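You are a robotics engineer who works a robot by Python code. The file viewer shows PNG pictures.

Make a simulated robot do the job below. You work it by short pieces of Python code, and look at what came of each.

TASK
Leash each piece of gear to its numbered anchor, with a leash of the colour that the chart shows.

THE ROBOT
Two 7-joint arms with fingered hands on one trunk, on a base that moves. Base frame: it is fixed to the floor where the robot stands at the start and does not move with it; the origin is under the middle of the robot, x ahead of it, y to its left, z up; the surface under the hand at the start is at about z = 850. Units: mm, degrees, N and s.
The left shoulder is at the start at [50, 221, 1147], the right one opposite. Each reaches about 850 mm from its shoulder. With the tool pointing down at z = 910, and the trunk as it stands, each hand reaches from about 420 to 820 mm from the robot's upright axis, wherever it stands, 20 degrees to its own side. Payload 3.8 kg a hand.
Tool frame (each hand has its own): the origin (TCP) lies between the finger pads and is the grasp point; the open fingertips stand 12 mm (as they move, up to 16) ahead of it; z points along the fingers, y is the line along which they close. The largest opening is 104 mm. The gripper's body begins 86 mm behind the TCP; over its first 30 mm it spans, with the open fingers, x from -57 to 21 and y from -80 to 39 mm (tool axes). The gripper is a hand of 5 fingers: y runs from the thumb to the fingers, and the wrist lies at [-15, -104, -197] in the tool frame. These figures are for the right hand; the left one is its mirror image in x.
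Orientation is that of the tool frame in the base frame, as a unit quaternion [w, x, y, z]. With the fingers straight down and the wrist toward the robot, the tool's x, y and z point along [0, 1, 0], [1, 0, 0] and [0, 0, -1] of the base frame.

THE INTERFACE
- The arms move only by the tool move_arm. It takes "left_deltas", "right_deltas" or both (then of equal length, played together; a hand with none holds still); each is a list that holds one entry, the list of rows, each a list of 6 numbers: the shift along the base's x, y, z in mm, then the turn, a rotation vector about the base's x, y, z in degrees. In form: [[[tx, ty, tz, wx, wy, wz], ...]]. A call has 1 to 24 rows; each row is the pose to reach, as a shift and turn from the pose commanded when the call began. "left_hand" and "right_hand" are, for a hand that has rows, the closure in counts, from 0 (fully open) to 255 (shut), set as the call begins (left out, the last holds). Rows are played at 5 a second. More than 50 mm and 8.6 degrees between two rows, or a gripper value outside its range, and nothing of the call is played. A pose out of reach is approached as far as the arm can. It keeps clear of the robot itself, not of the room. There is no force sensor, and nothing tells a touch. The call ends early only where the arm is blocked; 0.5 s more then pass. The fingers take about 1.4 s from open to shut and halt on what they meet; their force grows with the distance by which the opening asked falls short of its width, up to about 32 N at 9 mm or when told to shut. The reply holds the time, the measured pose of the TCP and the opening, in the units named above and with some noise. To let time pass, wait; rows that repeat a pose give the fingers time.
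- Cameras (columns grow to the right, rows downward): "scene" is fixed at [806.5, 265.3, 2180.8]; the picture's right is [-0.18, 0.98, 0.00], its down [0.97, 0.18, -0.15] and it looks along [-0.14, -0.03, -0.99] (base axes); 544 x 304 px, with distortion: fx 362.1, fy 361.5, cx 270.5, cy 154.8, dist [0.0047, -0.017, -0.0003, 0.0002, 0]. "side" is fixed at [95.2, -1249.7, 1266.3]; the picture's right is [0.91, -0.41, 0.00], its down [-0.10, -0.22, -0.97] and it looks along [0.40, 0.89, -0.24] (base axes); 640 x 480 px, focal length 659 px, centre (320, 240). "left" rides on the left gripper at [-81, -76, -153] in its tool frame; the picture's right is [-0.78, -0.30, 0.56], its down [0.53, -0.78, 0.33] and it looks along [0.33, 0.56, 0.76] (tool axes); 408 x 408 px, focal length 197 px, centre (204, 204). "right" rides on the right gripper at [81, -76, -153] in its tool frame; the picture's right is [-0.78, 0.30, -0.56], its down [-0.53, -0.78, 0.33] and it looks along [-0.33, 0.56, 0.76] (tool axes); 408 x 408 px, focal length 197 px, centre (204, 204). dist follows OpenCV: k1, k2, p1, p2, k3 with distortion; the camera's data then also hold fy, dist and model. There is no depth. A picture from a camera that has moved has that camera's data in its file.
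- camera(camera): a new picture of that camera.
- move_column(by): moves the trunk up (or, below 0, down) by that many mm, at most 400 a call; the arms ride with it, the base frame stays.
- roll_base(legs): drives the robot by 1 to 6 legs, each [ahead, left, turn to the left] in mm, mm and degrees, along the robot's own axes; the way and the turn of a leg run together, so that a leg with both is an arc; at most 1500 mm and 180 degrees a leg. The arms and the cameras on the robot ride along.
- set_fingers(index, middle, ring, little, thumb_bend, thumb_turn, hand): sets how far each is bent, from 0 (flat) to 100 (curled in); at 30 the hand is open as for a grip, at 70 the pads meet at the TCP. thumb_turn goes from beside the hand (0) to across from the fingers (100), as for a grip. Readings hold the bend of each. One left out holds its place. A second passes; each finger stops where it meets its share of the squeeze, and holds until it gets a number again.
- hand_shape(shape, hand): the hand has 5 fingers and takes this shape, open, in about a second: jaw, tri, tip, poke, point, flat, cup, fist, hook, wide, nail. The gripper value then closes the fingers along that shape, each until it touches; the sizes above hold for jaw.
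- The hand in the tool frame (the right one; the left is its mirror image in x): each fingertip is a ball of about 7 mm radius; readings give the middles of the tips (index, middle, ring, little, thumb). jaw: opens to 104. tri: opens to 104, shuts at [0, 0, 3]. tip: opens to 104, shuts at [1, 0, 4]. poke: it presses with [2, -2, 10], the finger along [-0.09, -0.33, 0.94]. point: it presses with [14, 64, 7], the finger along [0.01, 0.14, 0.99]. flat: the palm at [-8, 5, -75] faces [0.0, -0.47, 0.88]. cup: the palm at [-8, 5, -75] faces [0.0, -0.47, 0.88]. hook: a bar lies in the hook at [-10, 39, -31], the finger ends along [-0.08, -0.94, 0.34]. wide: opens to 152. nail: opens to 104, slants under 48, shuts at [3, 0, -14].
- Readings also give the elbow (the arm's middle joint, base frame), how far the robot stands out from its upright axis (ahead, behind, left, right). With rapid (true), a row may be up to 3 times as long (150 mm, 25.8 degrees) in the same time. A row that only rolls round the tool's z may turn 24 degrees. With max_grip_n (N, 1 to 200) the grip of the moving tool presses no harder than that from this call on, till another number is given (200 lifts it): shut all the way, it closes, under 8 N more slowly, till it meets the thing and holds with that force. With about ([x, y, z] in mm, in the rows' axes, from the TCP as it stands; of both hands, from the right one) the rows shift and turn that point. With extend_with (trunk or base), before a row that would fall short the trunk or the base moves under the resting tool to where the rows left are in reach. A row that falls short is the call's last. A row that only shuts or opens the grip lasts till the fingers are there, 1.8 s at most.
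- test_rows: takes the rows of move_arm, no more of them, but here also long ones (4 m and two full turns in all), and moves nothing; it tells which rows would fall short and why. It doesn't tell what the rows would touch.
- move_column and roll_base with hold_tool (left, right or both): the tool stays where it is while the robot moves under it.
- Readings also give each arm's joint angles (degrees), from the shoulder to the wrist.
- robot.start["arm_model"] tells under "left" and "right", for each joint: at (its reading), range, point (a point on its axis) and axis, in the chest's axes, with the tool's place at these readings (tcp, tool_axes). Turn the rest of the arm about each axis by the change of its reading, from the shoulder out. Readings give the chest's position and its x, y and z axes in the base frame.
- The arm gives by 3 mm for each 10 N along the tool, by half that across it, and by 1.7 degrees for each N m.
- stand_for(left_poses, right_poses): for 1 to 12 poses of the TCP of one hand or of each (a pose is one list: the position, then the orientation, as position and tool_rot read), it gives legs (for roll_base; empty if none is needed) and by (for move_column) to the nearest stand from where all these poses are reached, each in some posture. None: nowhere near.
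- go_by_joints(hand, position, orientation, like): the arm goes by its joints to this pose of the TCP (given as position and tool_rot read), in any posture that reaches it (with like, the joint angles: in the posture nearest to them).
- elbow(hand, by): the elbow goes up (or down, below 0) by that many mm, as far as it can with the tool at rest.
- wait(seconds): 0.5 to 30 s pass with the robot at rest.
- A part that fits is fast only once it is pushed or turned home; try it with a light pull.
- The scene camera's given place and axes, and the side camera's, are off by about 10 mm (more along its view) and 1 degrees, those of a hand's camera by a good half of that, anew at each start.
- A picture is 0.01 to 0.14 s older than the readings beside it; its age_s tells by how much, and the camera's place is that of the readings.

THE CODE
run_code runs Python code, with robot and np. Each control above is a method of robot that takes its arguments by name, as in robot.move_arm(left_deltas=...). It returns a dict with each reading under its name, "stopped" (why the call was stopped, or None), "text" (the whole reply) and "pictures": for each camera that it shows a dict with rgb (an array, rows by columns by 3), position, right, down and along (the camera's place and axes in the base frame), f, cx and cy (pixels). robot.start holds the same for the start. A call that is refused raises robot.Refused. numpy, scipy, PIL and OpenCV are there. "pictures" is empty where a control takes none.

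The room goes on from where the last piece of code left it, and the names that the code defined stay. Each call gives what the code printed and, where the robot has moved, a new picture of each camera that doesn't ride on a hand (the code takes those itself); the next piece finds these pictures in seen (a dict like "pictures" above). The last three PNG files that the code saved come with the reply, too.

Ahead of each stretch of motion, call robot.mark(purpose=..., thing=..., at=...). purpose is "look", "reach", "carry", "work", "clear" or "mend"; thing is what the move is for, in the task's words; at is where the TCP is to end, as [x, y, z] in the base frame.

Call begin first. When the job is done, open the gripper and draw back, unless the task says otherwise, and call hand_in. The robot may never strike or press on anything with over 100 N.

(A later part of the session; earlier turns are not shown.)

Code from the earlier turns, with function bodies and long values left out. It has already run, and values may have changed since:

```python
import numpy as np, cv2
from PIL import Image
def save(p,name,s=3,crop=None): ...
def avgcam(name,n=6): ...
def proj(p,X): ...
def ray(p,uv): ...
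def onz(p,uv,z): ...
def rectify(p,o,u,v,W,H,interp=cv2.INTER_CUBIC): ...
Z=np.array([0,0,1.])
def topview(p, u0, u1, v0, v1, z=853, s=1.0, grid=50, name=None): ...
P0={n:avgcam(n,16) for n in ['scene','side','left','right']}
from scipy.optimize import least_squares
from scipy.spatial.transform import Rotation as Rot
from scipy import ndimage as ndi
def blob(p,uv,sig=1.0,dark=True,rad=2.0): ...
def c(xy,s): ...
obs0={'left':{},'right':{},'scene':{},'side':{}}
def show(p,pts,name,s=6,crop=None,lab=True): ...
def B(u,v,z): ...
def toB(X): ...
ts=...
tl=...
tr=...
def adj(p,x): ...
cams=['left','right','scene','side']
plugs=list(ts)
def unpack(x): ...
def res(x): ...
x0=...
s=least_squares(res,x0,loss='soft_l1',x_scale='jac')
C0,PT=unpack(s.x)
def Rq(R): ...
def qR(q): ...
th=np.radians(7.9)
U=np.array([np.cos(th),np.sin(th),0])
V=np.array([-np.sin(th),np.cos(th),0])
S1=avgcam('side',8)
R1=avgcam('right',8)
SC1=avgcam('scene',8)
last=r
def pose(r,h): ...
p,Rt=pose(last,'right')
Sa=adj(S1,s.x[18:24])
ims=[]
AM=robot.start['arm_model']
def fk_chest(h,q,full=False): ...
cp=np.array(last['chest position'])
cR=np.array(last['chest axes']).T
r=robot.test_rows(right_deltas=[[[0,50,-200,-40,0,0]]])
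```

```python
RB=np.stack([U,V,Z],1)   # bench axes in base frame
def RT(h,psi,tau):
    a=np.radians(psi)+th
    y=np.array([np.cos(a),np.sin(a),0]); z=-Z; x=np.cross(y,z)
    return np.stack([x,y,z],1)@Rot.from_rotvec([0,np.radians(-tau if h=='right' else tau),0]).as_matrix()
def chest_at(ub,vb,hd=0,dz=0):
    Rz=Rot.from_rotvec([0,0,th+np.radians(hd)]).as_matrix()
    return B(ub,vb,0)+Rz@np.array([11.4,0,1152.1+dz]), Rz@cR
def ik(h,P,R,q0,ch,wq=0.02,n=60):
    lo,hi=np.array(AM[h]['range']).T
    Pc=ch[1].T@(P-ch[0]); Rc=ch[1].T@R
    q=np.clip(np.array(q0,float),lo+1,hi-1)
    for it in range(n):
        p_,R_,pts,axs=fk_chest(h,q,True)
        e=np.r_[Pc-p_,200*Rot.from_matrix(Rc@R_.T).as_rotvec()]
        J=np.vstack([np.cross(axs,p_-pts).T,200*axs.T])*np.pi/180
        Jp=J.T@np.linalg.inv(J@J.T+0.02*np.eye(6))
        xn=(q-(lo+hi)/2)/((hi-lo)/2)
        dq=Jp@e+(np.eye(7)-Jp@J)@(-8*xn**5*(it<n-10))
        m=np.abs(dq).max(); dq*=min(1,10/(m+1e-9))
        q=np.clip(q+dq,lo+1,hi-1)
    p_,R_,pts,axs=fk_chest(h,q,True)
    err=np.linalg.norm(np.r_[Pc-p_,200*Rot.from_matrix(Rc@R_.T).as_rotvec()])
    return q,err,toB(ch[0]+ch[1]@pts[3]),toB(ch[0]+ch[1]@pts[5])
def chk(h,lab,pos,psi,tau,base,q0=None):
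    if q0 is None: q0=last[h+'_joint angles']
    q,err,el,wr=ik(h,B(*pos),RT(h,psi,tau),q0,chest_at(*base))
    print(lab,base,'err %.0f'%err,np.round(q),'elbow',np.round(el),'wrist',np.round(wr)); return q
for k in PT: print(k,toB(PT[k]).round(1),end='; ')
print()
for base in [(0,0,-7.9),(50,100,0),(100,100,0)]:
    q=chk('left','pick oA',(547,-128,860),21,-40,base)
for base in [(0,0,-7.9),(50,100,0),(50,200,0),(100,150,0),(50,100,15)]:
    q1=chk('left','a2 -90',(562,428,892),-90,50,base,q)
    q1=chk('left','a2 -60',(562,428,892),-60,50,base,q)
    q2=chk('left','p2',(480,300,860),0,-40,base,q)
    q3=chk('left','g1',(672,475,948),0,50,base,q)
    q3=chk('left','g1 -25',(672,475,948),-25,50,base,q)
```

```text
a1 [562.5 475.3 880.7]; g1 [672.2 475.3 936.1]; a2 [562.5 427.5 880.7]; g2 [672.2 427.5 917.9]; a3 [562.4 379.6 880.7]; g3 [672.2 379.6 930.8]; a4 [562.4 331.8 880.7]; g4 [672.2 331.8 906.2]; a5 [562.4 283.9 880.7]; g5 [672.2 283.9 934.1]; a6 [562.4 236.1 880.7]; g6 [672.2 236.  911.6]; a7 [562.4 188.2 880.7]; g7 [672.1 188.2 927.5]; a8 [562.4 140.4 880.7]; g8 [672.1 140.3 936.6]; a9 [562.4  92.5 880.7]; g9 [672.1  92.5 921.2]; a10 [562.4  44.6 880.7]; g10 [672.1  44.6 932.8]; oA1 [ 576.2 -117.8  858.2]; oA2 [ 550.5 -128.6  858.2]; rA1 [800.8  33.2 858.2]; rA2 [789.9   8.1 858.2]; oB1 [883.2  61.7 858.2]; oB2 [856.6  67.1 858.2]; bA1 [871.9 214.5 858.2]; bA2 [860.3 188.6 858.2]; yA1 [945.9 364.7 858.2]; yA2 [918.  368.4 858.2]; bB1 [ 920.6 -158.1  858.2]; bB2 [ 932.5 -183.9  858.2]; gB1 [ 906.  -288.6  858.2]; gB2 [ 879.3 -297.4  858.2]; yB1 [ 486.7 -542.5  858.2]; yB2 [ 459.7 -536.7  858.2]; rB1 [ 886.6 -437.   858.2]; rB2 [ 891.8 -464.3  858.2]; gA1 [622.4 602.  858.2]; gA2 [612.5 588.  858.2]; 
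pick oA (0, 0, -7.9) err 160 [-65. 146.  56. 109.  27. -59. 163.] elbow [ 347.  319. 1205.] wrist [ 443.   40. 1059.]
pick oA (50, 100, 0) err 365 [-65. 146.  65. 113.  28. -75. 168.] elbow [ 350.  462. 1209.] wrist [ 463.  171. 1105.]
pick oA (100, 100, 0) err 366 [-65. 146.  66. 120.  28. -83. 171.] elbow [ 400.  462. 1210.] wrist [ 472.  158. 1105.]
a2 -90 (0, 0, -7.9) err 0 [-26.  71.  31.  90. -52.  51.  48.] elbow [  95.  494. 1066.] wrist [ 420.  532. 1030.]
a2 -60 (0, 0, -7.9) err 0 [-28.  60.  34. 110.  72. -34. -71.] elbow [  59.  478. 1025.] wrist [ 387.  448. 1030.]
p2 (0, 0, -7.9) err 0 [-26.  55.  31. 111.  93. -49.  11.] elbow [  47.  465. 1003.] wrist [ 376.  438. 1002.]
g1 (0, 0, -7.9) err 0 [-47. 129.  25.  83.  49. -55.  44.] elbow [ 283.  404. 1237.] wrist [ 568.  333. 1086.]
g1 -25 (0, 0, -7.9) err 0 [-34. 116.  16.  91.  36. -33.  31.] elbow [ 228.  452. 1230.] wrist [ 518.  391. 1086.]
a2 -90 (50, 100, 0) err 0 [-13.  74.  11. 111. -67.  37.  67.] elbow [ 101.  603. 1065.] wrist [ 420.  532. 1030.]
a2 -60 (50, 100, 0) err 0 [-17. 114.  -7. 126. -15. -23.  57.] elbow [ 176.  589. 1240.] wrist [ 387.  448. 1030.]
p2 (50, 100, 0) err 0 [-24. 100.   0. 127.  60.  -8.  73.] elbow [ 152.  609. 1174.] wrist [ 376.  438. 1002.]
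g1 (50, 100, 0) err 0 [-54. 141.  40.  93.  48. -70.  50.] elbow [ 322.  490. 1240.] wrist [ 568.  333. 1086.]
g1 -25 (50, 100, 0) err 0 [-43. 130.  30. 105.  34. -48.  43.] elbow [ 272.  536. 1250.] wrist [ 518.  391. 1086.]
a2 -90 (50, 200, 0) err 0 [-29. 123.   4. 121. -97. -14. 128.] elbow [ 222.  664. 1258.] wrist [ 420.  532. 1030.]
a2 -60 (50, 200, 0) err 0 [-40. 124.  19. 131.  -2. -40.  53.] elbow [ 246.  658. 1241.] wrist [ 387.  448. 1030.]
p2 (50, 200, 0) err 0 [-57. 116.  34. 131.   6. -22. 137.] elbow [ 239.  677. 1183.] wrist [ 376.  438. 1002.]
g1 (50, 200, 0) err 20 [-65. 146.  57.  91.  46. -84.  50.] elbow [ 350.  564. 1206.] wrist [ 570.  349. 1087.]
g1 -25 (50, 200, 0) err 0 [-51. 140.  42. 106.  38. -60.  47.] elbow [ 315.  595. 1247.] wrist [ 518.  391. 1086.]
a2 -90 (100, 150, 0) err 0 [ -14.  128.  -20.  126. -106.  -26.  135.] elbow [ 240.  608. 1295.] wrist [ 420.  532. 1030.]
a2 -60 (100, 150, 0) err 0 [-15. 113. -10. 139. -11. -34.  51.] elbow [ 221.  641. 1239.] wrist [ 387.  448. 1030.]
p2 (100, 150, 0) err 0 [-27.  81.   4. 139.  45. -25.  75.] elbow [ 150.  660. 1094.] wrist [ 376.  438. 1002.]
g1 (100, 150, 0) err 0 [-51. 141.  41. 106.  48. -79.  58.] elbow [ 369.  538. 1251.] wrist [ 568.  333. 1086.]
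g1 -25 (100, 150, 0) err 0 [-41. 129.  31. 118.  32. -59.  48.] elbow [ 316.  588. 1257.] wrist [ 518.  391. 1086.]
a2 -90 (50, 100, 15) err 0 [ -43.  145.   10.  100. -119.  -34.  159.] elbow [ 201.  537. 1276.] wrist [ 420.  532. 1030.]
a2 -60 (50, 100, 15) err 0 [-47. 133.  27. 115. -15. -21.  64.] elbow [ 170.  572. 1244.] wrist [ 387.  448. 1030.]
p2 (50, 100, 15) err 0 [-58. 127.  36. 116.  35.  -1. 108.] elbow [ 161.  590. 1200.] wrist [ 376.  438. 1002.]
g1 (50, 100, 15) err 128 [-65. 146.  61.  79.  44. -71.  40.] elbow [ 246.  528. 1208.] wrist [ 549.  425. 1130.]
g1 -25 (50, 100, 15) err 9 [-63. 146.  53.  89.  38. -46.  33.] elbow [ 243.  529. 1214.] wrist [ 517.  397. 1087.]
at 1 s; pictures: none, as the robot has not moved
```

```python
def rotm(a,t):
    K=np.array([[0,-a[2],a[1]],[a[2],0,-a[0]],[-a[1],a[0],0]]); return np.eye(3)+np.sin(t)*K+(1-np.cos(t))*K@K
AMn={h:dict(ax=np.array(AM[h]['axis'])/np.linalg.norm(AM[h]['axis'],axis=1)[:,None],pt=np.array(AM[h]['point']),at=np.array(AM[h]['at']),tcp=np.array(AM[h]['tcp']),R=np.array(AM[h]['tool_axes']).T,rng=np.array(AM[h]['range'])) for h in AM}
def fk_chest(h,q,full=False):
    m=AMn[h]; R=np.eye(3); t=np.zeros(3); pts=[]; axs=[]
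    for i in range(7):
        a=m['ax'][i]; pt=m['pt'][i]
        pts.append(R@pt+t); axs.append(R@a)
        Ri=rotm(a,np.radians(q[i]-m['at'][i]))
        t=t+R@(pt-Ri@pt); R=R@Ri
    P=R@m['tcp']+t; RR=R@m['R']
    return (P,RR,np.array(pts),np.array(axs)) if full else (P,RR)
def sub2(a1,a2,p,q):
    # angles t1,t2 : rot(a1,t1) rot(a2,t2) p = q (axes through origin)
    d=a1@a2; al=(d*(a2@p)-a1@q)/(d*d-1); be=(d*(a1@q)-a2@p)/(d*d-1); cr=np.cross(a1,a2)
    g2=(p@p-al*al-be*be-2*al*be*d)/(cr@cr)
    if g2<0: return []
    out=[]
    for sg in(1,-1):
        z=al*a1+be*a2+sg*np.sqrt(g2)*cr
        out.append((sub1(a1,z,q),sub1(a2,p,z)))
    return out
def sub1(a,p,q):
    p=p-a*(a@p); q=q-a*(a@q); return np.arctan2(a@np.cross(p,q),p@q)
def sph(a1,a2,a3,R):
    out=[]
    for t1,t2 in sub2(a1,a2,a3,R@a3):
        R3=(rotm(a1,t1)@rotm(a2,t2)).T@R; v=np.cross(a3,a2)
        out.append((t1,t2,sub1(a3,v,R3@v)))
    return out
from scipy.optimize import brentq
def ik_all(h,P,R,ch,step=10):
    m=AMn[h]; ax=m['ax']; S=m['pt'][1]; W0=m['pt'][5]; E0=m['pt'][3]
    Pc=ch[1].T@(P-ch[0]); G=ch[1].T@R@m['R'].T
    W=Pc+G@(W0-m['tcp']); L=np.linalg.norm(W-S)
    w=lambda q4: E0+rotm(ax[3],np.radians(q4-m['at'][3]))@(W0-E0)-S
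    f=lambda q4: np.linalg.norm(w(q4))-L
    if f(12)<0 or f(144)>0: return []
    q4=brentq(f,12,144); w4=w(q4); n=(W-S)/L
    cr=np.cross(w4/L,n); R0=rotm(cr/np.linalg.norm(cr),np.arccos(np.clip(w4@n/L,-1,1)))
    out=[]
    for sw in np.arange(0,360,step):
        Rs=rotm(n,np.radians(sw))@R0
        Rw=(Rs@rotm(ax[3],np.radians(q4-m['at'][3]))).T@G
        for a in sph(ax[0],ax[1],ax[2],Rs):
            for b in sph(ax[4],ax[5],ax[6],Rw):
                q=m['at']+np.degrees(np.r_[a,0,b]); q[3]=q4; q=(q+180)%360-180
                mg=min((q-m['rng'][:,0]).min(),(m['rng'][:,1]-q).min())
                if mg>0: out.append((q,mg,toB(ch[0]+ch[1]@(S+Rs@(E0-S))),toB(ch[0]+ch[1]@W)))
    return out
def chk(h,lab,pos,psi,tau,base,verbose=True):
    o=ik_all(h,B(*pos),RT(h,psi,tau),chest_at(*base))
    o=[x for x in o if x[0][1]<95 and x[0][0]>-30]
    if not o: print(lab,base,'NONE'); return
    # keep one wrist branch list
    for sg in (-1,1):
        oo=sorted([x for x in o if np.sign(x[0][5])==sg],key=lambda x:x[2][2])
        if not oo: continue
        b=max(oo,key=lambda x:x[1])
        print(lab,base,'w%+d'%sg,'elbow z %.0f..%.0f'%(oo[0][2][2],oo[-1][2][2]),'best',np.round(b[0]),'mg %.0f'%b[1],'el',np.round(b[2]),'wr',np.round(b[3]))
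for base in [(0,0,-7.9),(50,-100,0),(0,-200,0)]:
    chk('left','pick oA',(547,-128,860),21,-40,base)
for base in [(0,0,-7.9),(0,50,0),(50,100,0)]:
    chk('left','a2 -90',(562,428,892),-90,50,base)
    chk('left','a2 -60',(562,428,892),-60,50,base)
    chk('left','p2',(480,300,860),0,-40,base)
    chk('left','g1',(672,475,948),0,50,base)
    chk('left','g1 -25',(672,475,948),-25,50,base)
```

```text
pick oA (0, 0, -7.9) w-1 elbow z 872..1206 best [ 47.  20. -59. 104.   3. -72. 107.] mg 40 el [278. 262. 935.] wr [ 400.  -36. 1002.]
pick oA (0, 0, -7.9) w+1 elbow z 872..1257 best [ 114.   14. -131.  104. -149.   53.  -11.] mg 15 el [ 368.  220. 1206.] wr [ 400.  -36. 1002.]
pick oA (50, -100, 0) w-1 elbow z 856..1201 best [ 15.   7. -32. 119.  -4. -70.  71.] mg 25 el [160. 139. 860.] wr [ 400.  -36. 1002.]
pick oA (50, -100, 0) w+1 elbow z 1086..1262 best [ 120.   19. -138.  119. -160.   52.   -3.] mg 4 el [ 371.  195. 1234.] wr [ 400.  -36. 1002.]
pick oA (0, -200, 0) w-1 elbow z 859..1220 best [ 17.  13. -17. 115.  13. -67.  59.] mg 29 el [122.  80. 868.] wr [ 400.  -36. 1002.]
pick oA (0, -200, 0) w+1 elbow z 904..1187 best [  61.   52.  -74.  115. -158.   51.  -68.] mg 6 el [ 216.  235. 1033.] wr [ 400.  -36. 1002.]
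a2 -90 (0, 0, -7.9) w-1 elbow z 903..1285 best [  -6.   55.   29.   90.  104.  -66. -123.] mg 49 el [103. 458. 988.] wr [ 420.  532. 1030.]
a2 -90 (0, 0, -7.9) w+1 elbow z 903..1285 best [-12.  61.  28.  90. -67.  60.  54.] mg 54 el [  97.  475. 1017.] wr [ 420.  532. 1030.]
a2 -60 (0, 0, -7.9) w-1 elbow z 870..1323 best [ 12.  16.  41. 110.  48. -76. -99.] mg 34 el [135. 305. 874.] wr [ 387.  448. 1030.]
a2 -60 (0, 0, -7.9) w+1 elbow z 870..1323 best [   6.   23.   38.  110. -127.   70.   86.] mg 34 el [113. 339. 884.] wr [ 387.  448. 1030.]
p2 (0, 0, -7.9) w-1 elbow z 862..1302 best [ -3.  26.  35. 111.  71. -79.   7.] mg 33 el [ 75. 359. 893.] wr [ 376.  438. 1002.]
p2 (0, 0, -7.9) w+1 elbow z 866..1302 best [111.  -5. 125. 111. 124.  95.  89.] mg 18 el [ 367.  171. 1194.] wr [ 376.  438. 1002.]
g1 (0, 0, -7.9) w-1 elbow z 939..1277 best [ 84.  66. -82.  83.  26. -71.  21.] mg 44 el [ 259.  443. 1116.] wr [ 568.  333. 1086.]
g1 (0, 0, -7.9) w+1 elbow z 939..1277 best [ 51.   0.  32.  83. 140.  62. 133.] mg 23 el [299. 199. 951.] wr [ 568.  333. 1086.]
g1 -25 (0, 0, -7.9) w-1 elbow z 921..1292 best [ 30.  45.   4.  91.  18. -62. -36.] mg 53 el [211. 403. 966.] wr [ 518.  391. 1086.]
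g1 -25 (0, 0, -7.9) w+1 elbow z 966..1292 best [122.  -8. 128.  91. 144.  33.  15.] mg 15 el [ 351.  158. 1248.] wr [ 518.  391. 1086.]
a2 -90 (0, 50, 0) w-1 elbow z 896..1270 best [  13.   56.    3.   94.  100.  -58. -116.] mg 50 el [ 94. 515. 989.] wr [ 420.  532. 1030.]
a2 -90 (0, 50, 0) w+1 elbow z 896..1270 best [ 13.  56.   3.  94. -80.  58.  64.] mg 50 el [ 94. 515. 989.] wr [ 420.  532. 1030.]
a2 -60 (0, 50, 0) w-1 elbow z 869..1289 best [ 15.  16.  22. 112.  42. -70. -90.] mg 32 el [111. 361. 874.] wr [ 387.  448. 1030.]
a2 -60 (0, 50, 0) w+1 elbow z 869..1289 best [   9.   32.   14.  112. -131.   59.  102.] mg 32 el [ 83. 434. 904.] wr [ 387.  448. 1030.]
p2 (0, 50, 0) w-1 elbow z 861..1250 best [  7.  21.  18. 113.  60. -79.  12.] mg 31 el [ 75. 386. 878.] wr [ 376.  438. 1002.]
p2 (0, 50, 0) w+1 elbow z 872..1250 best [   2.   73.   -9.  113.  -89.   34. -155.] mg 17 el [  70.  549. 1054.] wr [ 376.  438. 1002.]
g1 (0, 50, 0) w-1 elbow z 952..1248 best [ 100.   47. -103.   76.   33.  -71.   28.] mg 44 el [ 271.  464. 1146.] wr [ 568.  333. 1086.]
g1 (0, 50, 0) w+1 elbow z 952..1248 best [ 108.   45. -117.   76. -141.   68. -146.] mg 23 el [ 276.  458. 1175.] wr [ 568.  333. 1086.]
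g1 -25 (0, 50, 0) w-1 elbow z 927..1240 best [ 63.  57. -52.  89.  25. -57.  -6.] mg 55 el [ 209.  502. 1058.] wr [ 518.  391. 1086.]
g1 -25 (0, 50, 0) w+1 elbow z 950..1264 best [ 117.   57. -126.   89. -144.   44. -157.] mg 15 el [ 226.  503. 1190.] wr [ 518.  391. 1086.]
a2 -90 (50, 100, 0) w-1 elbow z 869..1290 best [   6.   32.   21.  111.   78.  -75. -109.] mg 33 el [121. 484. 903.] wr [ 420.  532. 1030.]
a2 -90 (50, 100, 0) w+1 elbow z 869..1290 best [   6.   32.   21.  111. -102.   75.   71.] mg 33 el [121. 484. 903.] wr [ 420.  532. 1030.]
a2 -60 (50, 100, 0) w-1 elbow z 856..1086 best [ 10.  -2.  25. 126.  32. -78. -96.] mg 18 el [138. 322. 856.] wr [ 387.  448. 1030.]
a2 -60 (50, 100, 0) w+1 elbow z 856..1086 best [   6.    6.   22.  126. -144.   74.   91.] mg 18 el [120. 363. 857.] wr [ 387.  448. 1030.]
p2 (50, 100, 0) w-1 elbow z 854..1251 best [  5.  -5.  24. 127.  43. -94.   3.] mg 17 el [112. 308. 854.] wr [ 376.  438. 1002.]
p2 (50, 100, 0) w+1 elbow z 855..1251 best [  -9.   40.   10.  127. -115.   59. -152.] mg 17 el [ 63. 511. 926.] wr [ 376.  438. 1002.]
g1 (50, 100, 0) w-1 elbow z 919..1234 best [ 107.   49. -112.   93.   35.  -80.   39.] mg 35 el [ 312.  523. 1170.] wr [ 568.  333. 1086.]
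g1 (50, 100, 0) w+1 elbow z 919..1234 best [ 117.   45. -126.   93. -139.   76. -136.] mg 21 el [ 317.  512. 1203.] wr [ 568.  333. 1086.]
g1 -25 (50, 100, 0) w-1 elbow z 897..1218 best [ 33.  17.  -0. 105.  -3. -73. -42.] mg 39 el [243. 408. 905.] wr [ 518.  391. 1086.]
g1 -25 (50, 100, 0) w+1 elbow z 916..1218 best [ 116.   62. -122.  105. -150.   56. -153.] mg 14 el [ 256.  567. 1182.] wr [ 518.  391. 1086.]
at 1 s; pictures: none, as the robot has not moved
```

```python
for h in('left','right'):
  for i in range(3):
    r=robot.camera(camera=h); p=r['pictures'][h]
    P,R=pose(last,h)
    print(h,[k for k in r if k not in('pictures',)],p['position'],R.T@(p['position']-P),(R.T@p['right']).round(4).tolist(),(R.T@p['down']).round(4).tolist(),(R.T@p['along']).round(4).tolist())
print(robot.start['pictures']['left']['position'],robot.start['pictures']['left']['right'].tolist())
print(robot.start['text'])
```

```text
left ['stopped', 'text', 'taken'] [ 310.7  327.1 1302.4] [ -80.72  -77.17 -150.9 ] [-0.7757, -0.2955, 0.5575] [0.5337, -0.7787, 0.33] [0.3366, 0.5536, 0.7617]
left ['stopped', 'text', 'taken'] [ 310.7  327.1 1302.4] [ -80.72  -77.17 -150.9 ] [-0.7757, -0.2955, 0.5575] [0.5337, -0.7787, 0.33] [0.3366, 0.5536, 0.7617]
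left ['stopped', 'text', 'taken'] [ 310.7  327.1 1302.4] [ -80.72  -77.17 -150.9 ] [-0.7757, -0.2955, 0.5575] [0.5337, -0.7787, 0.33] [0.3366, 0.5536, 0.7617]
right ['stopped', 'text', 'taken'] [ 485.5   22.9 1267.1] [  81.32  -75.82 -151.98] [-0.7751, 0.2944, -0.559] [-0.5352, -0.7763, 0.3331] [-0.3359, 0.5574, 0.7593]
right ['stopped', 'text', 'taken'] [ 485.5   22.9 1267.1] [  81.32  -75.82 -151.98] [-0.7751, 0.2944, -0.559] [-0.5352, -0.7763, 0.3331] [-0.3359, 0.5574, 0.7593]
right ['stopped', 'text', 'taken'] [ 485.5   22.9 1267.1] [  81.32  -75.82 -151.98] [-0.7751, 0.2944, -0.559] [-0.5352, -0.7763, 0.3331] [-0.3359, 0.5574, 0.7593]
[ 310.7  327.1 1302.4] [-0.2976, -0.7749, -0.5575]
time: 0.0
left_position: [388.1, 407.6, 1151.4]
left_tool_rot: [0.0, 0.708, 0.706, 0.0]
left_grip_width: 103.8
left_shape: jaw
left_bend: [30.0, 30.0, 30.0, 30.0, 30.0, 97.0]
left_fingertips: [[-6.0, 57.5, 3.1], [10.2, 58.7, 3.4], [28.0, 60.3, 0.1], [43.1, 57.8, -19.0], [0.5, -59.1, 2.6]]
left_joint angles: [17.9, 77.0, 37.1, 118.6, 84.1, -103.5, 20.9]
left_elbow: [83.1, 511.0, 1102.0]
right_position: [561.2, -58.2, 1114.8]
right_tool_rot: [-0.001, 0.707, 0.707, 0.0]
right_grip_width: 103.5
right_shape: jaw
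right_bend: [30.0, 30.0, 30.0, 30.0, 30.0, 97.0]
right_fingertips: [[5.8, 57.9, 3.1], [-11.3, 59.1, 4.8], [-27.8, 59.4, 0.3], [-43.3, 57.0, -19.3], [0.5, -58.7, 1.8]]
right_joint angles: [99.1, 28.0, -63.9, 95.1, -120.8, 98.8, -122.7]
right_elbow: [320.4, -335.3, 1164.0]
trunk travel left (down, up): [-225.0, 231.0]
robot x, y, heading: [2.4, -4.0, 0.0]
stands out: [638.0, 316.0, 578.0, 410.0]
chest position: [11.4, -0.0, 1152.1]
chest axes: [[0.99, 0.0, -0.1411], [0.0, 1.0, -0.0001], [0.1411, 0.0001, 0.99]]
at 1 s; pictures: none, as the robot has not moved
```

```python
from scipy.interpolate import CubicSpline, PchipInterpolator
from scipy.spatial.transform import RotationSpline, Slerp
LOG=[]
def upd(r):
    global last
    if 'left_position' in r: last=r
    if r.get('stopped'): print('STOPPED',r['stopped'])
    return r
def ang(R): return np.degrees(np.linalg.norm(Rot.from_matrix(R).as_rotvec()))
def psitau(h,R):
    y=RB.T@R[:,1]; psi=np.degrees(np.arctan2(y[1],y[0])); 
    M=RT(h,psi,0).T@R; b=np.degrees(np.arctan2(M[0,2],M[2,2]))
    return psi,(-b if h=='right' else b),np.degrees(np.arcsin(y[2]))
def status(h):
    P,R=pose(last,h); print(h,'t',last['time'],'pos',toB(P).round(1),'psi,tau,roll',np.round(psitau(h,R),1),'w',last[h+'_grip_width'],'tips',last[h+'_fingertips'][0],last[h+'_fingertips'][4],'el',toB(last[h+'_elbow']).round(),'q',np.round(last[h+'_joint angles']))
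def plan(h,wps,n=None,vmax=44,wmax=7.6,ease=0.25,start=None):
    # wps: (u,v,z,psi,tau) in bench frame; a smooth path from the present pose
    P,R=pose(last,h) if start is None else start
    ps,ta,ro=psitau(h,R)
    K=np.array([np.r_[toB(P),ps,ta]]+[np.array(w,float) for w in wps])
    d=np.maximum(np.linalg.norm(np.diff(K[:,:3],axis=0),axis=1)/vmax,np.linalg.norm(np.diff(K[:,3:],axis=0),axis=1)/wmax)+1e-6
    T=np.r_[0,np.cumsum(d)]; f=PchipInterpolator(T,K,axis=0)
    tt=np.linspace(0,T[-1],400); X=f(tt)
    dd=np.maximum(np.linalg.norm(np.diff(X[:,:3],axis=0),axis=1)/vmax,np.linalg.norm(np.diff(X[:,3:],axis=0),axis=1)/wmax)+1e-9
    Sg=np.r_[0,np.cumsum(dd)]
    if n is None: n=max(1,int(np.ceil(Sg[-1]/(1-ease))))
    x=np.linspace(0,1,2001); vel=np.minimum(1,np.minimum(x,1-x)/max(ease,1e-6)) if ease>0 else np.ones_like(x)
    vel=np.sin(vel*np.pi/2)**2+1e-6
    sp=np.cumsum(vel); sp=(sp-sp[0])/(sp[-1]-sp[0])
    fr=np.interp(np.arange(1,n+1)/n,x,sp)
    X=f(np.interp(fr*Sg[-1],Sg,tt))
    E0=R@RT(h,ps,ta).T; e0=Rot.from_matrix(E0).as_rotvec()
    return [(B(*x[:3]),Rot.from_rotvec(e0*(1-k)).as_matrix()@RT(h,x[3],x[4])) for x,k in zip(X,fr)]
def rows(h,poses,ref=None):
    P,R=pose(last,h) if ref is None else ref
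    return [[float(a) for a in np.r_[p-P,np.degrees(Rot.from_matrix(r@R.T).as_rotvec())]] for p,r in poses]
def play(paths,grip=None,test=False,**kw):
    n=max(len(v) for v in paths.values()); ref={h:pose(last,h) for h in paths}
    paths={h:v+[v[-1]]*(n-len(v)) for h,v in paths.items()}
    if test:
        idx=np.unique(np.linspace(0,n-1,min(n,24)).round().astype(int))
        r=robot.test_rows(**{h+'_deltas':[rows(h,[v[i] for i in idx],ref[h])] for h,v in paths.items()}); print(n,'rows:',r['text'].split('\n')[0] if 'every row is in reach' in r else r['text']); return 'every row is in reach' in r
    nch=int(np.ceil(n/24)); cuts=np.linspace(0,n,nch+1).round().astype(int)
    for a,b in zip(cuts[:-1],cuts[1:]):
        args={h+'_deltas':[rows(h,v[a:b],ref[h])] for h,v in paths.items()}
        if grip and a==0: args.update({h+'_hand':int(g) for h,g in grip.items()})
        r=upd(robot.move_arm(**args,**kw))
        if r.get('stopped'): print(r['text']); break
        ref={h:v[b-1] for h,v in paths.items()}
    return r
def mark(purpose,thing,w): robot.mark(purpose=purpose,thing=thing,at=[float(x) for x in B(*w[:3])])
SH={}
def shot(h,name,n=6):
    p=avgcam(h,n); p['hand']=h; p['read']={k:v for k,v in last.items() if k not in('pictures','text')}
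    SH[name]=p
    if h in('left','right'):
        P,R=pose(last,h); print(name,'cam in tool',(R.T@(p['position']-P)).round(1),(R.T@p['along']).round(4).tolist())
    return p
for n_ in P0: SH['s0_'+n_]=dict(P0[n_],hand=n_,read={k:v for k,v in robot.start.items() if k not in('pictures','text','arm_model')})
status('left'); status('right')
hov=(534,-88,912,21,-40)
pl=plan('left',[(480,120,1060,12,-22),(525,-65,975,21,-38),hov])
pr=plan('right',[(430,-450,1150,5,0)],n=len(pl)-4)
if play({'left':pl,'right':pr},test=True):
    mark('reach','orange leash',hov)
    upd(robot.hand_shape(shape='tip',hand='left'))
    play({'left':pl,'right':pr},grip={'left':205})
    status('left'); status('right')
    save(shot('left','h1'),'a.png',3); shot('right','h1r')
```

```text
left t 0.9 pos [ 440.4  350.4 1151.5] psi,tau,roll [-8.1  0.   0. ] w 103.8 tips [-6.0, 57.5, 3.1] [0.5, -59.1, 2.6] el [ 153.  495. 1102.] q [  18.   77.   37.  119.   84. -104.   21.]
right t 0.9 pos [ 547.8 -134.8 1114.9] psi,tau,roll [-7.9 -0.1 -0.1] w 103.3 tips [1.5, 57.4, 3.6] [0.5, -58.7, 1.8] el [ 271. -376. 1164.] q [  99.   28.  -64.   95. -121.   99. -123.]
17 rows: every row is in reach
left t 6.2 pos [535.2 -89.1 911.6] psi,tau,roll [ 21.  -40.    0.1] w 18.6 tips [0.0, 16.9, 4.0] [-0.6, -18.0, 3.0] el [285. 302. 955.] q [ 49.  28. -56. 115.  11. -78. 106.]
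right t 6.2 pos [ 431.  -451.1 1150.2] psi,tau,roll [ 4.9 -0.1  0.3] w 104.2 tips [1.1, 57.4, 2.2] [-0.2, -59.7, 2.7] el [  63. -518. 1157.] q [  89.   78.  -45.  100.  -91.   88. -172.]
h1 cam in tool [ -79.1  -76.1 -151.6] [0.3347, 0.5544, 0.7621]
h1r cam in tool [  82.1  -76.8 -153.5] [-0.3351, 0.5569, 0.7599]
at 6 s; pictures: scene, side, a.png
```

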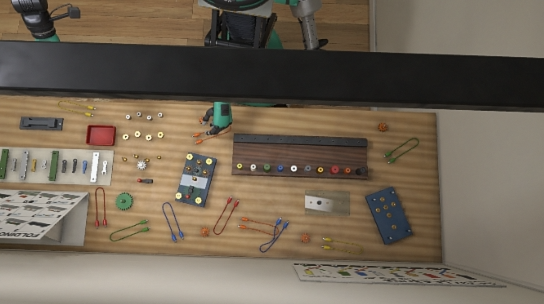

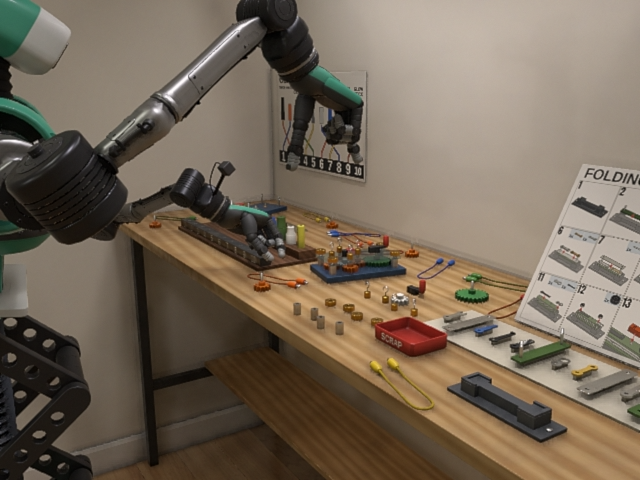

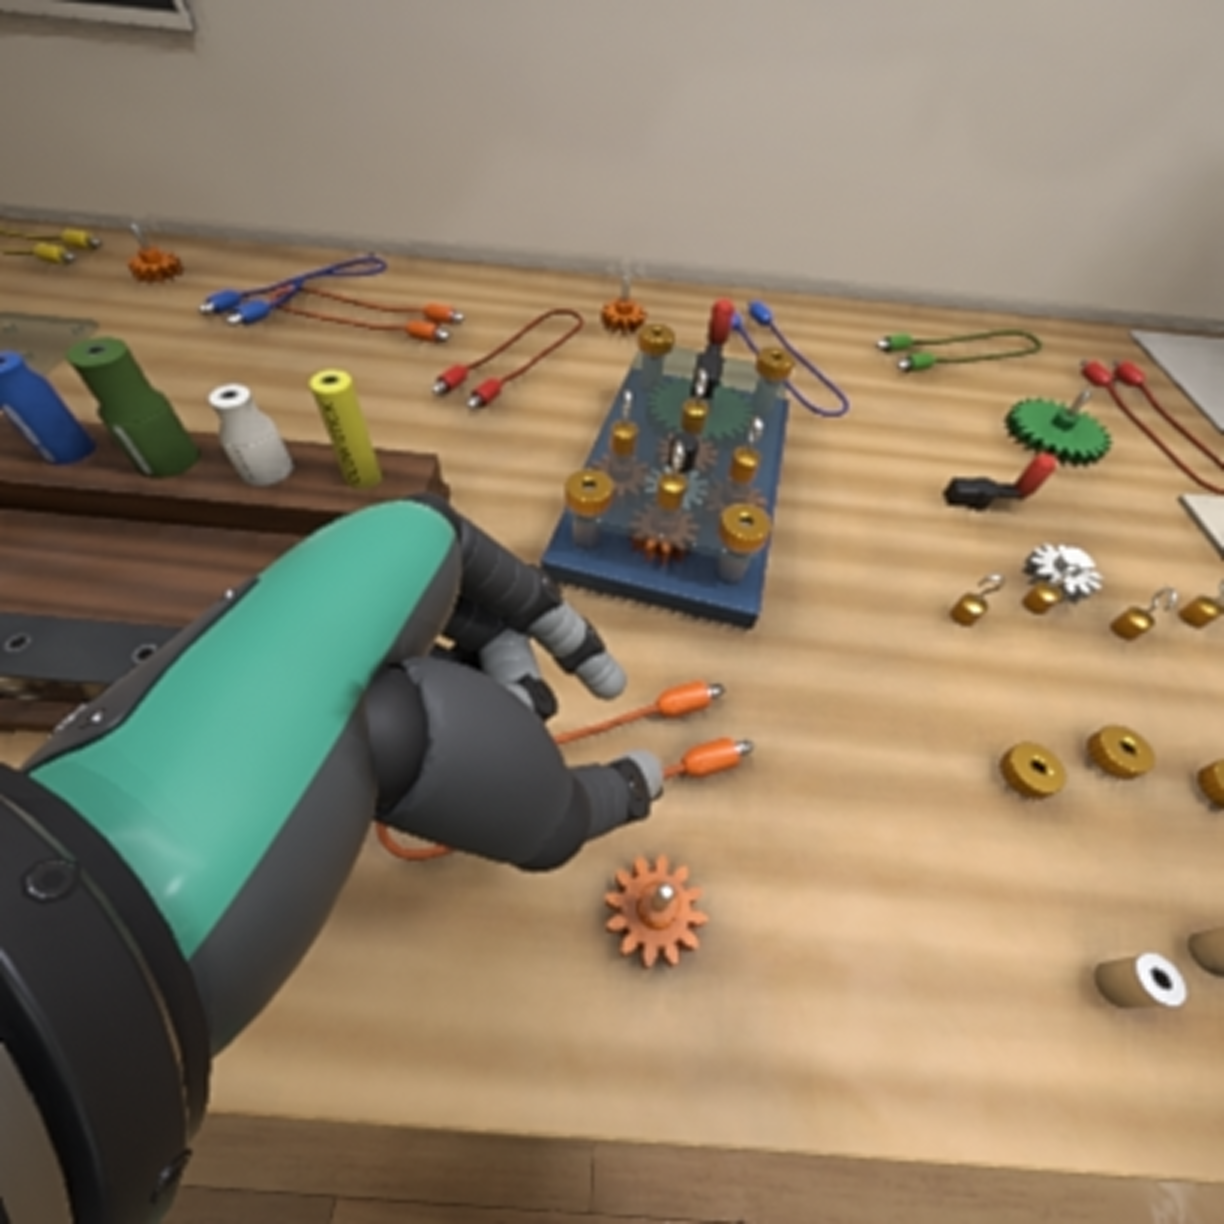

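```python
p=SH['h1']
save(p,'a.png',16,(185,210,265,285))
save(SH['h1r'],'b.png',3)
ca=adj(p,s.x[0:6])
show(p,{k:proj(ca,v) for k,v in PT.items()},'c.png',3)
for k in('h1',): print({kk:vv for kk,vv in SH[k]['read'].items()})
```

```text
{'stopped': None, 'time': 6.2, 'left_position': [542.4, -14.7, 911.6], 'left_tool_rot': [0.295, 0.478, 0.809, -0.173], 'left_grip_width': 18.6, 'left_shape': 'tip', 'left_bend': [62.0, 93.0, 95.0, 96.0, 63.0, 100.0], 'left_fingertips': [[0.0, 16.9, 4.0], [8.9, -3.8, -47.2], [25.6, -7.2, -55.2], [36.8, -7.7, -62.1], [-0.6, -18.0, 3.0]], 'left_joint angles': [49.3, 27.9, -56.2, 115.1, 10.6, -78.2, 106.5], 'left_elbow': [241.1, 338.2, 955.0], 'right_position': [488.9, -387.6, 1150.2], 'right_tool_rot': [0.001, 0.624, 0.781, 0.002], 'right_grip_width': 104.2, 'right_shape': 'tip', 'right_bend': [30.0, 93.0, 95.0, 96.0, 30.0, 97.0], 'right_fingertips': [[1.1, 57.4, 2.2], [-8.9, -2.6, -46.8], [-25.0, -6.7, -54.8], [-36.5, -7.7, -62.0], [-0.2, -59.7, 2.7]], 'right_joint angles': [88.8, 78.2, -45.2, 100.5, -91.1, 88.5, -171.5], 'right_elbow': [133.2, -504.4, 1157.4], "left joints allow a turn about the tool's z of": [360.0, -90.0], "right joints allow a turn about the tool's z of": [60.0, 0.0], 'trunk travel left (down, up)': [-225.0, 231.0], 'robot x, y, heading': [2.4, -4.0, 0.0], 'stands out': [576.0, 316.0, 404.0, 569.0], 'chest position': [11.2, -0.2, 1152.6], 'chest axes': [[0.9901, 0.0, -0.1405], [0.0, 1.0, 0.0], [0.1405, -0.0001, 0.9901]]}
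at 6 s; pictures: a.png, b.png, c.png
```

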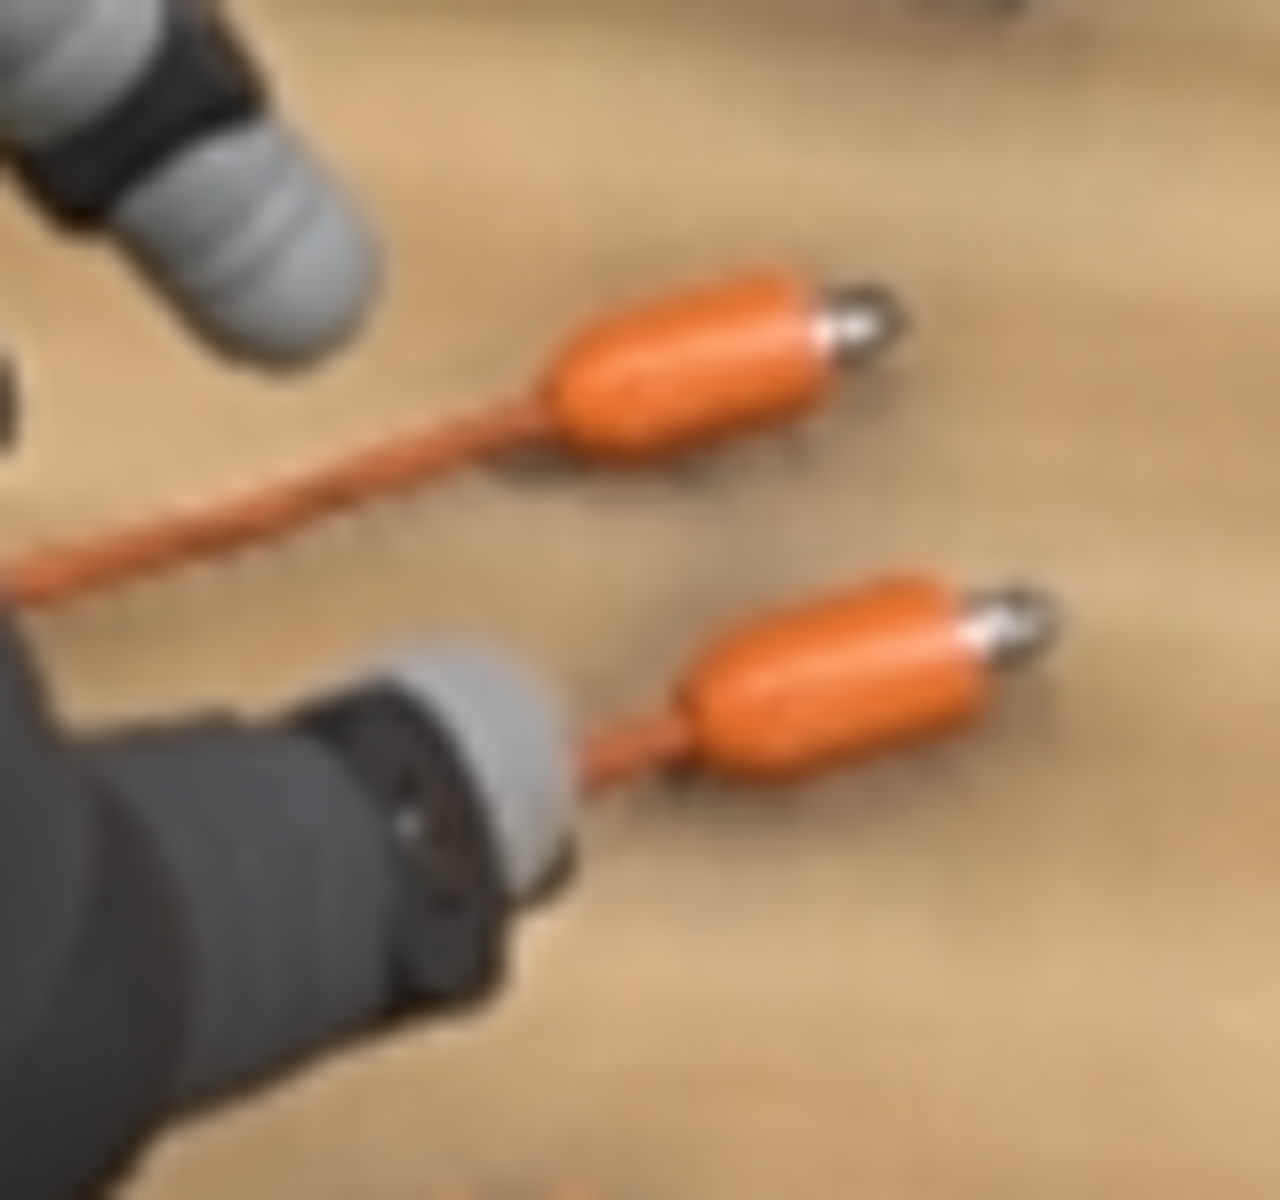

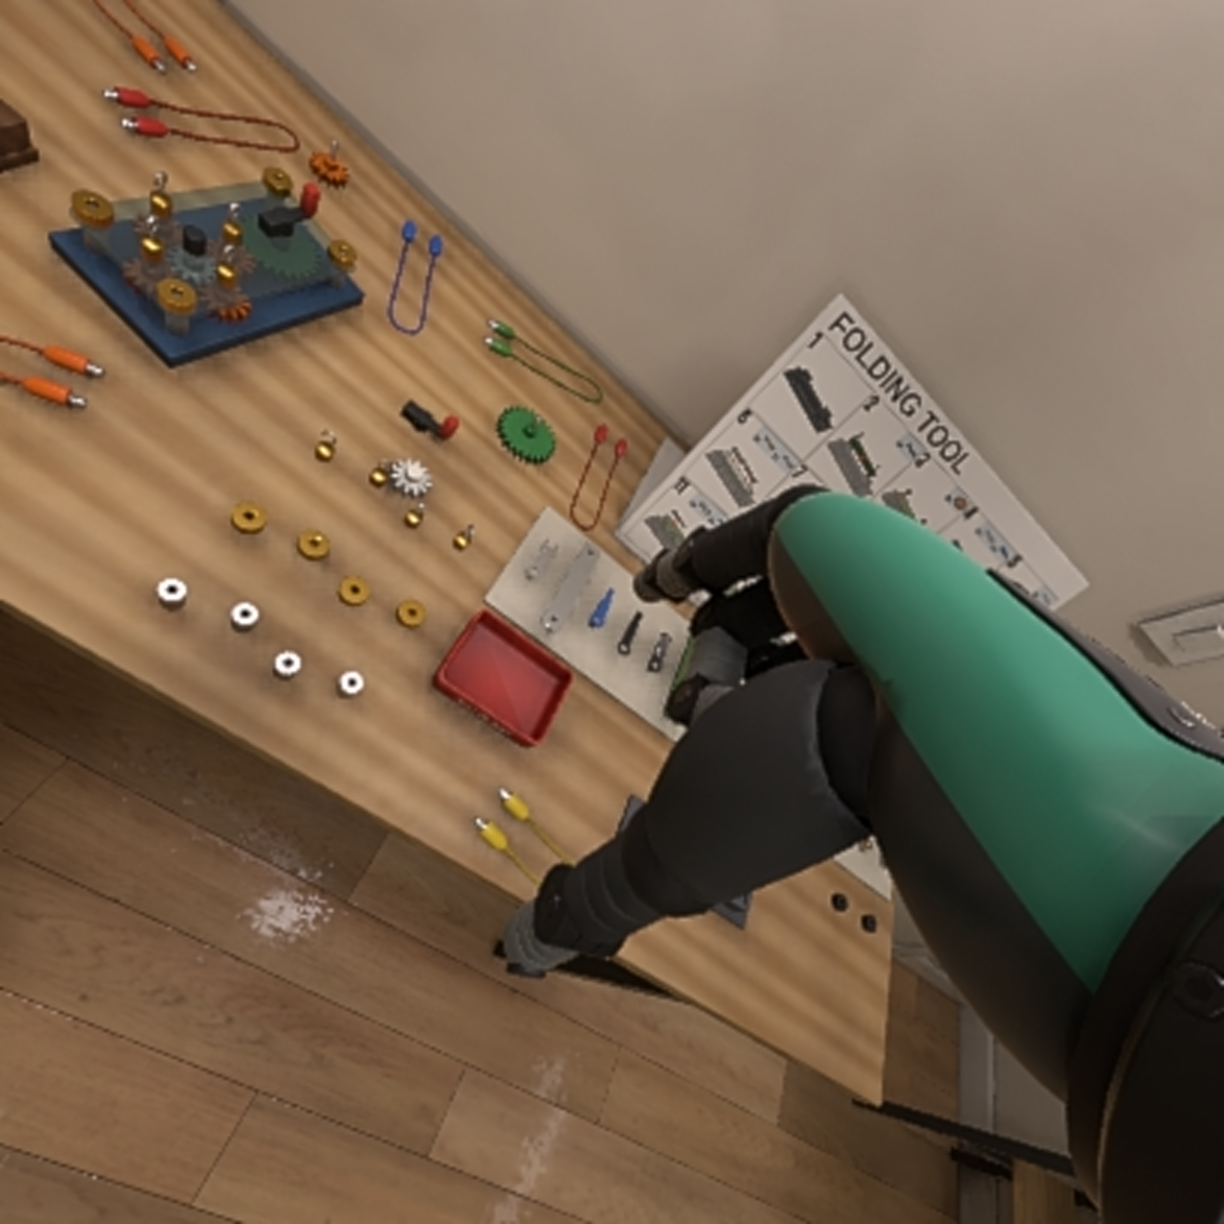

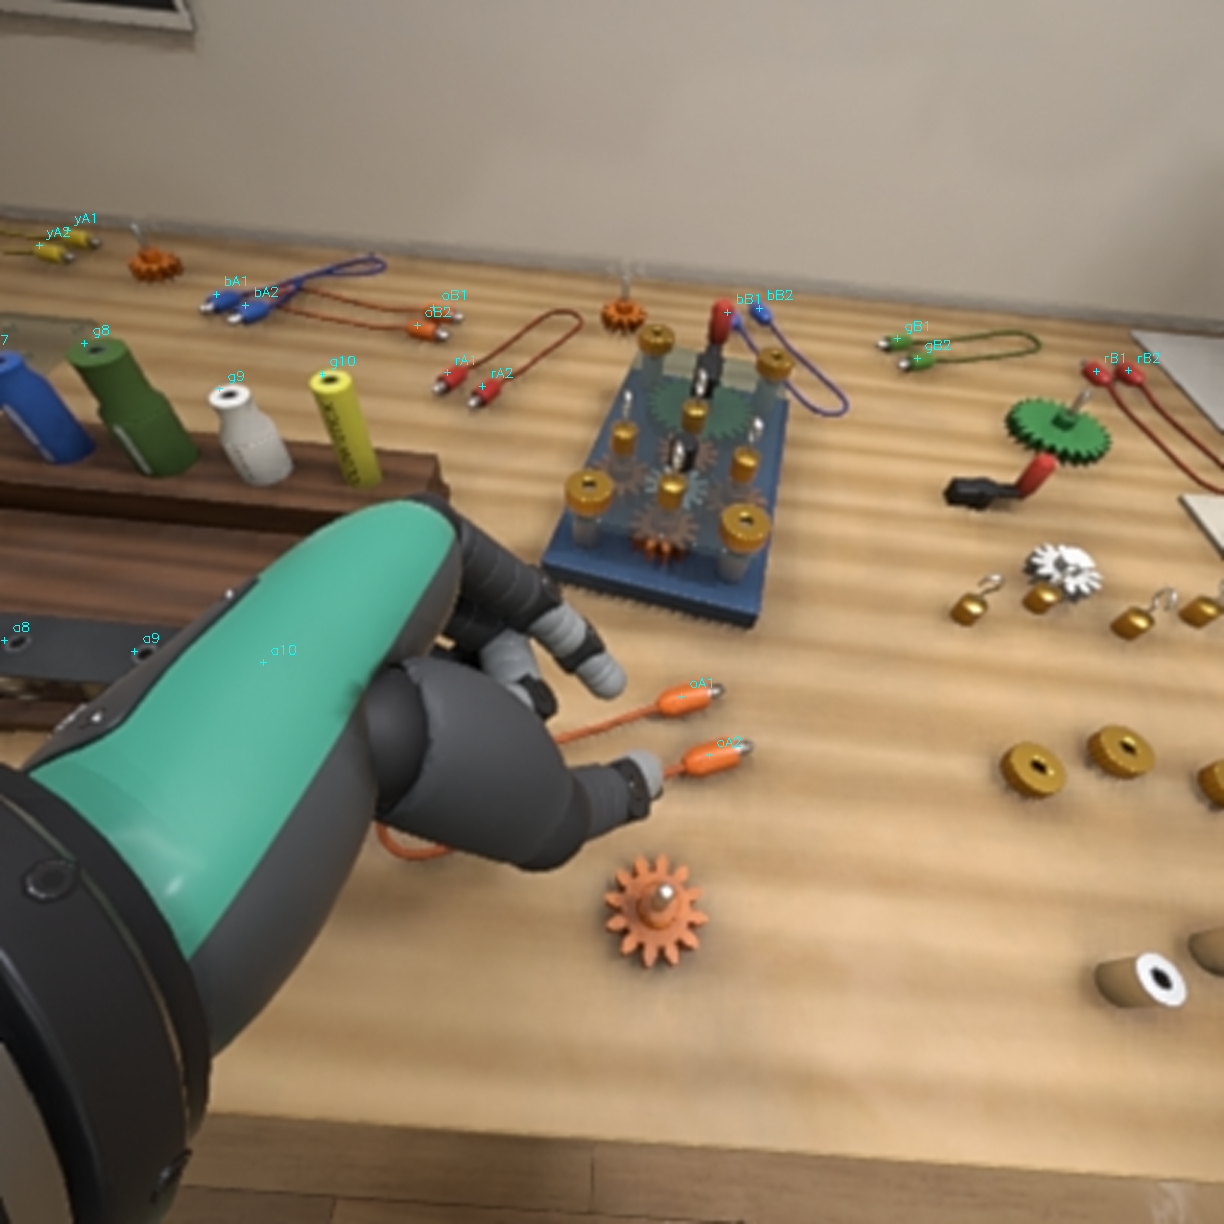

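```python
from scipy.special import erf
from scipy.spatial import ConvexHull
def chroma(p,wood=None):
    im=p['rgb'].astype(float)
    if wood is None:
        f=im.reshape(-1,3); m=(f[:,0]>120)&(f[:,0]>f[:,1]*1.12)&(f[:,1]>f[:,2]*1.25)&(f[:,1]>f[:,0]*0.7)&(f[:,2]>f[:,0]*0.45)
        wood=np.median(f[m],0) if m.sum()>500 else np.array([200,165,120.])
    n=np.cross([1,1,1.],wood); n/=np.linalg.norm(n); return im@n
PL=dict(r=6.5,Lc=18,Lb=23,r2=3.5,rp=3,Lp=8,sig=0.8)
def circ(C,d,r,n=28):
    a=np.cross(d,[0.31,0.53,0.79]); a/=np.linalg.norm(a); b=np.cross(d,a); t=np.linspace(0,2*np.pi,n,endpoint=False)
    return C+r*(np.cos(t)[:,None]*a+np.sin(t)[:,None]*b)
def hull(p,F,d,PL=PL):
    X=np.vstack([circ(F,d,PL['r']),circ(F-d*PL['Lc'],d,PL['r']),circ(F-d*PL['Lb'],d,PL['r2'])])
    uv=proj(p,X); H=ConvexHull(uv); return uv[H.vertices],H.equations
def pinhull(p,F,d,PL=PL):
    X=np.vstack([circ(F,d,PL['rp'])]+[circ(F+d*(PL['Lp']-PL['rp']+PL['rp']*np.sin(a)),d,PL['rp']*np.cos(a)+1e-3) for a in(0,.5,1,1.5)])
    uv=proj(p,X); H=ConvexHull(uv); return uv[H.vertices],H.equations
SS=3
def cov(eq,G,sig):
    sd=(G@eq[:,:2].T+eq[:,2]).max(-1); c_=np.clip(0.5-sd*SS,0,1)
    c_=ndi.gaussian_filter(c_,sig*SS,mode='nearest'); return c_[1::SS,1::SS],sd[1::SS,1::SS]
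class Patch:
    def __init__(s,p,F,d,occ=None,pad=3.0,ch=None):
        s.p=p; v,eq=hull(p,F,d); x0,y0=np.floor(v.min(0)-6).astype(int); x1,y1=np.ceil(v.max(0)+7).astype(int)
        x0=max(x0,0);y0=max(y0,0);x1=min(x1,p['rgb'].shape[1]);y1=min(y1,p['rgb'].shape[0])
        s.box=(x0,y0,x1,y1); s.I=(chroma(p) if ch is None else ch)[y0:y1,x0:x1]
        xs=x0+(np.arange((x1-x0)*SS)-1)/SS; ys=y0+(np.arange((y1-y0)*SS)-1)/SS
        s.G=np.stack(np.meshgrid(xs,ys),-1); s.g=s.G[1::SS,1::SS]
        _,sd=cov(eq,s.G,1); s.m=sd<pad
        if occ is not None: s.m&=~occ(s.g)
        s.c0=v.mean(0); e=proj(p,F)-proj(p,F-d*10); s.e=e/np.linalg.norm(e); s.w=np.ptp(v@np.array([-s.e[1],s.e[0]]))/2
    def res(s,F,d,PL=PL,p=None,ret=False):
        p=s.p if p is None else p
        v,eq=hull(p,F,d,PL); cb,_=cov(eq,s.G,PL['sig'])
        uv=proj(p,np.vstack([circ(F-d*PL['Lb'],d,1.5,8),circ(F-d*(PL['Lb']+20),d,1.5,8)])); cc,_=cov(ConvexHull(uv).equations,s.G,PL['sig'])
        a=((s.g-s.c0)@np.array([-s.e[1],s.e[0]]))/s.w; b=((s.g-s.c0)@s.e)/s.w
        A=np.stack([cb,cb*a,cc*(1-cb),1-cb],-1)
        co=np.linalg.lstsq(A[s.m],s.I[s.m],rcond=None)[0]
        r=(A@co-s.I)/max(abs(co[0]),5)
        return (r*s.m,co) if ret else r[s.m]
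def dirv(az,el=0): a=np.radians(az)+th; e=np.radians(el); return np.array([np.cos(a)*np.cos(e),np.sin(a)*np.cos(e),np.sin(e)])
def draw(p,items,name,s=14,half=26,cen=None,extra=None):
    if cen is None: cen=np.mean([proj(p,F-d*8) for F,d in items],0)
    x0,y0=np.maximum(np.round(cen).astype(int)-half,0)
    im=cv2.resize(p['rgb'][y0:y0+2*half,x0:x0+2*half],None,fx=s,fy=s,interpolation=cv2.INTER_CUBIC)
    T=lambda v: np.round((v-[x0,y0]+.5)*s-.5).astype(np.int32)
    for F,d in items:
        for v in(hull(p,F,d)[0],pinhull(p,F,d)[0]): cv2.polylines(im,[T(v)],True,(0,255,255),1,cv2.LINE_AA)
    for v in (extra or []): cv2.polylines(im,[T(v)],True,(255,255,0),1,cv2.LINE_AA)
    if name: Image.fromarray(im).save(name)
    return im
p=SH['h1']; zp=857
F1=onz(p,c((812,335),16)+[185,210],zp); F2=onz(p,c((965,640),16)+[185,210],zp)
x=np.r_[F1[:2],-70,F2[:2],-70,6.5,18,23,3.5,0.8]
for it in range(2):
    pa=[Patch(p,np.r_[x[3*i:3*i+2],zp],dirv(x[3*i+2])) for i in(0,1)]
    def f(x):
        Q=dict(PL,r=x[6],Lc=x[7],Lb=x[8],r2=x[9],sig=x[10])
        return np.concatenate([pa[i].res(np.r_[x[3*i:3*i+2],zp],dirv(x[3*i+2]),Q) for i in(0,1)])
    o=least_squares(f,x,diff_step=None,jac='3-point'); x=o.x; print(x,np.sqrt(np.mean(o.fun**2)))
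PL.update(r=x[6],Lc=x[7],Lb=x[8],r2=x[9],sig=x[10])
a=draw(p,[(np.r_[x[3*i:3*i+2],zp],dirv(x[3*i+2])) for i in(0,1)],None,16,24)
ch=chroma(p); cen=np.round(proj(p,(F1+F2)/2-dirv(-70)*8)).astype(int)
b=cv2.resize(np.clip(128+3*ch[cen[1]-24:cen[1]+24,cen[0]-24:cen[0]+24],0,255).astype(np.uint8),None,fx=16,fy=16,interpolation=cv2.INTER_NEAREST)
Image.fromarray(np.hstack([a,np.dstack([b]*3)])).save('a.png')
```

```text
[591.88 -48.32 -66.18 567.96 -62.5  -66.96   6.04  16.9   22.33   2.39   1.21] 0.03782387647396371
[591.87 -48.32 -66.07 567.95 -62.5  -66.83   6.04  16.87  22.35   2.33   1.2 ] 0.03770172999441398
at 6 s; pictures: a.png
```

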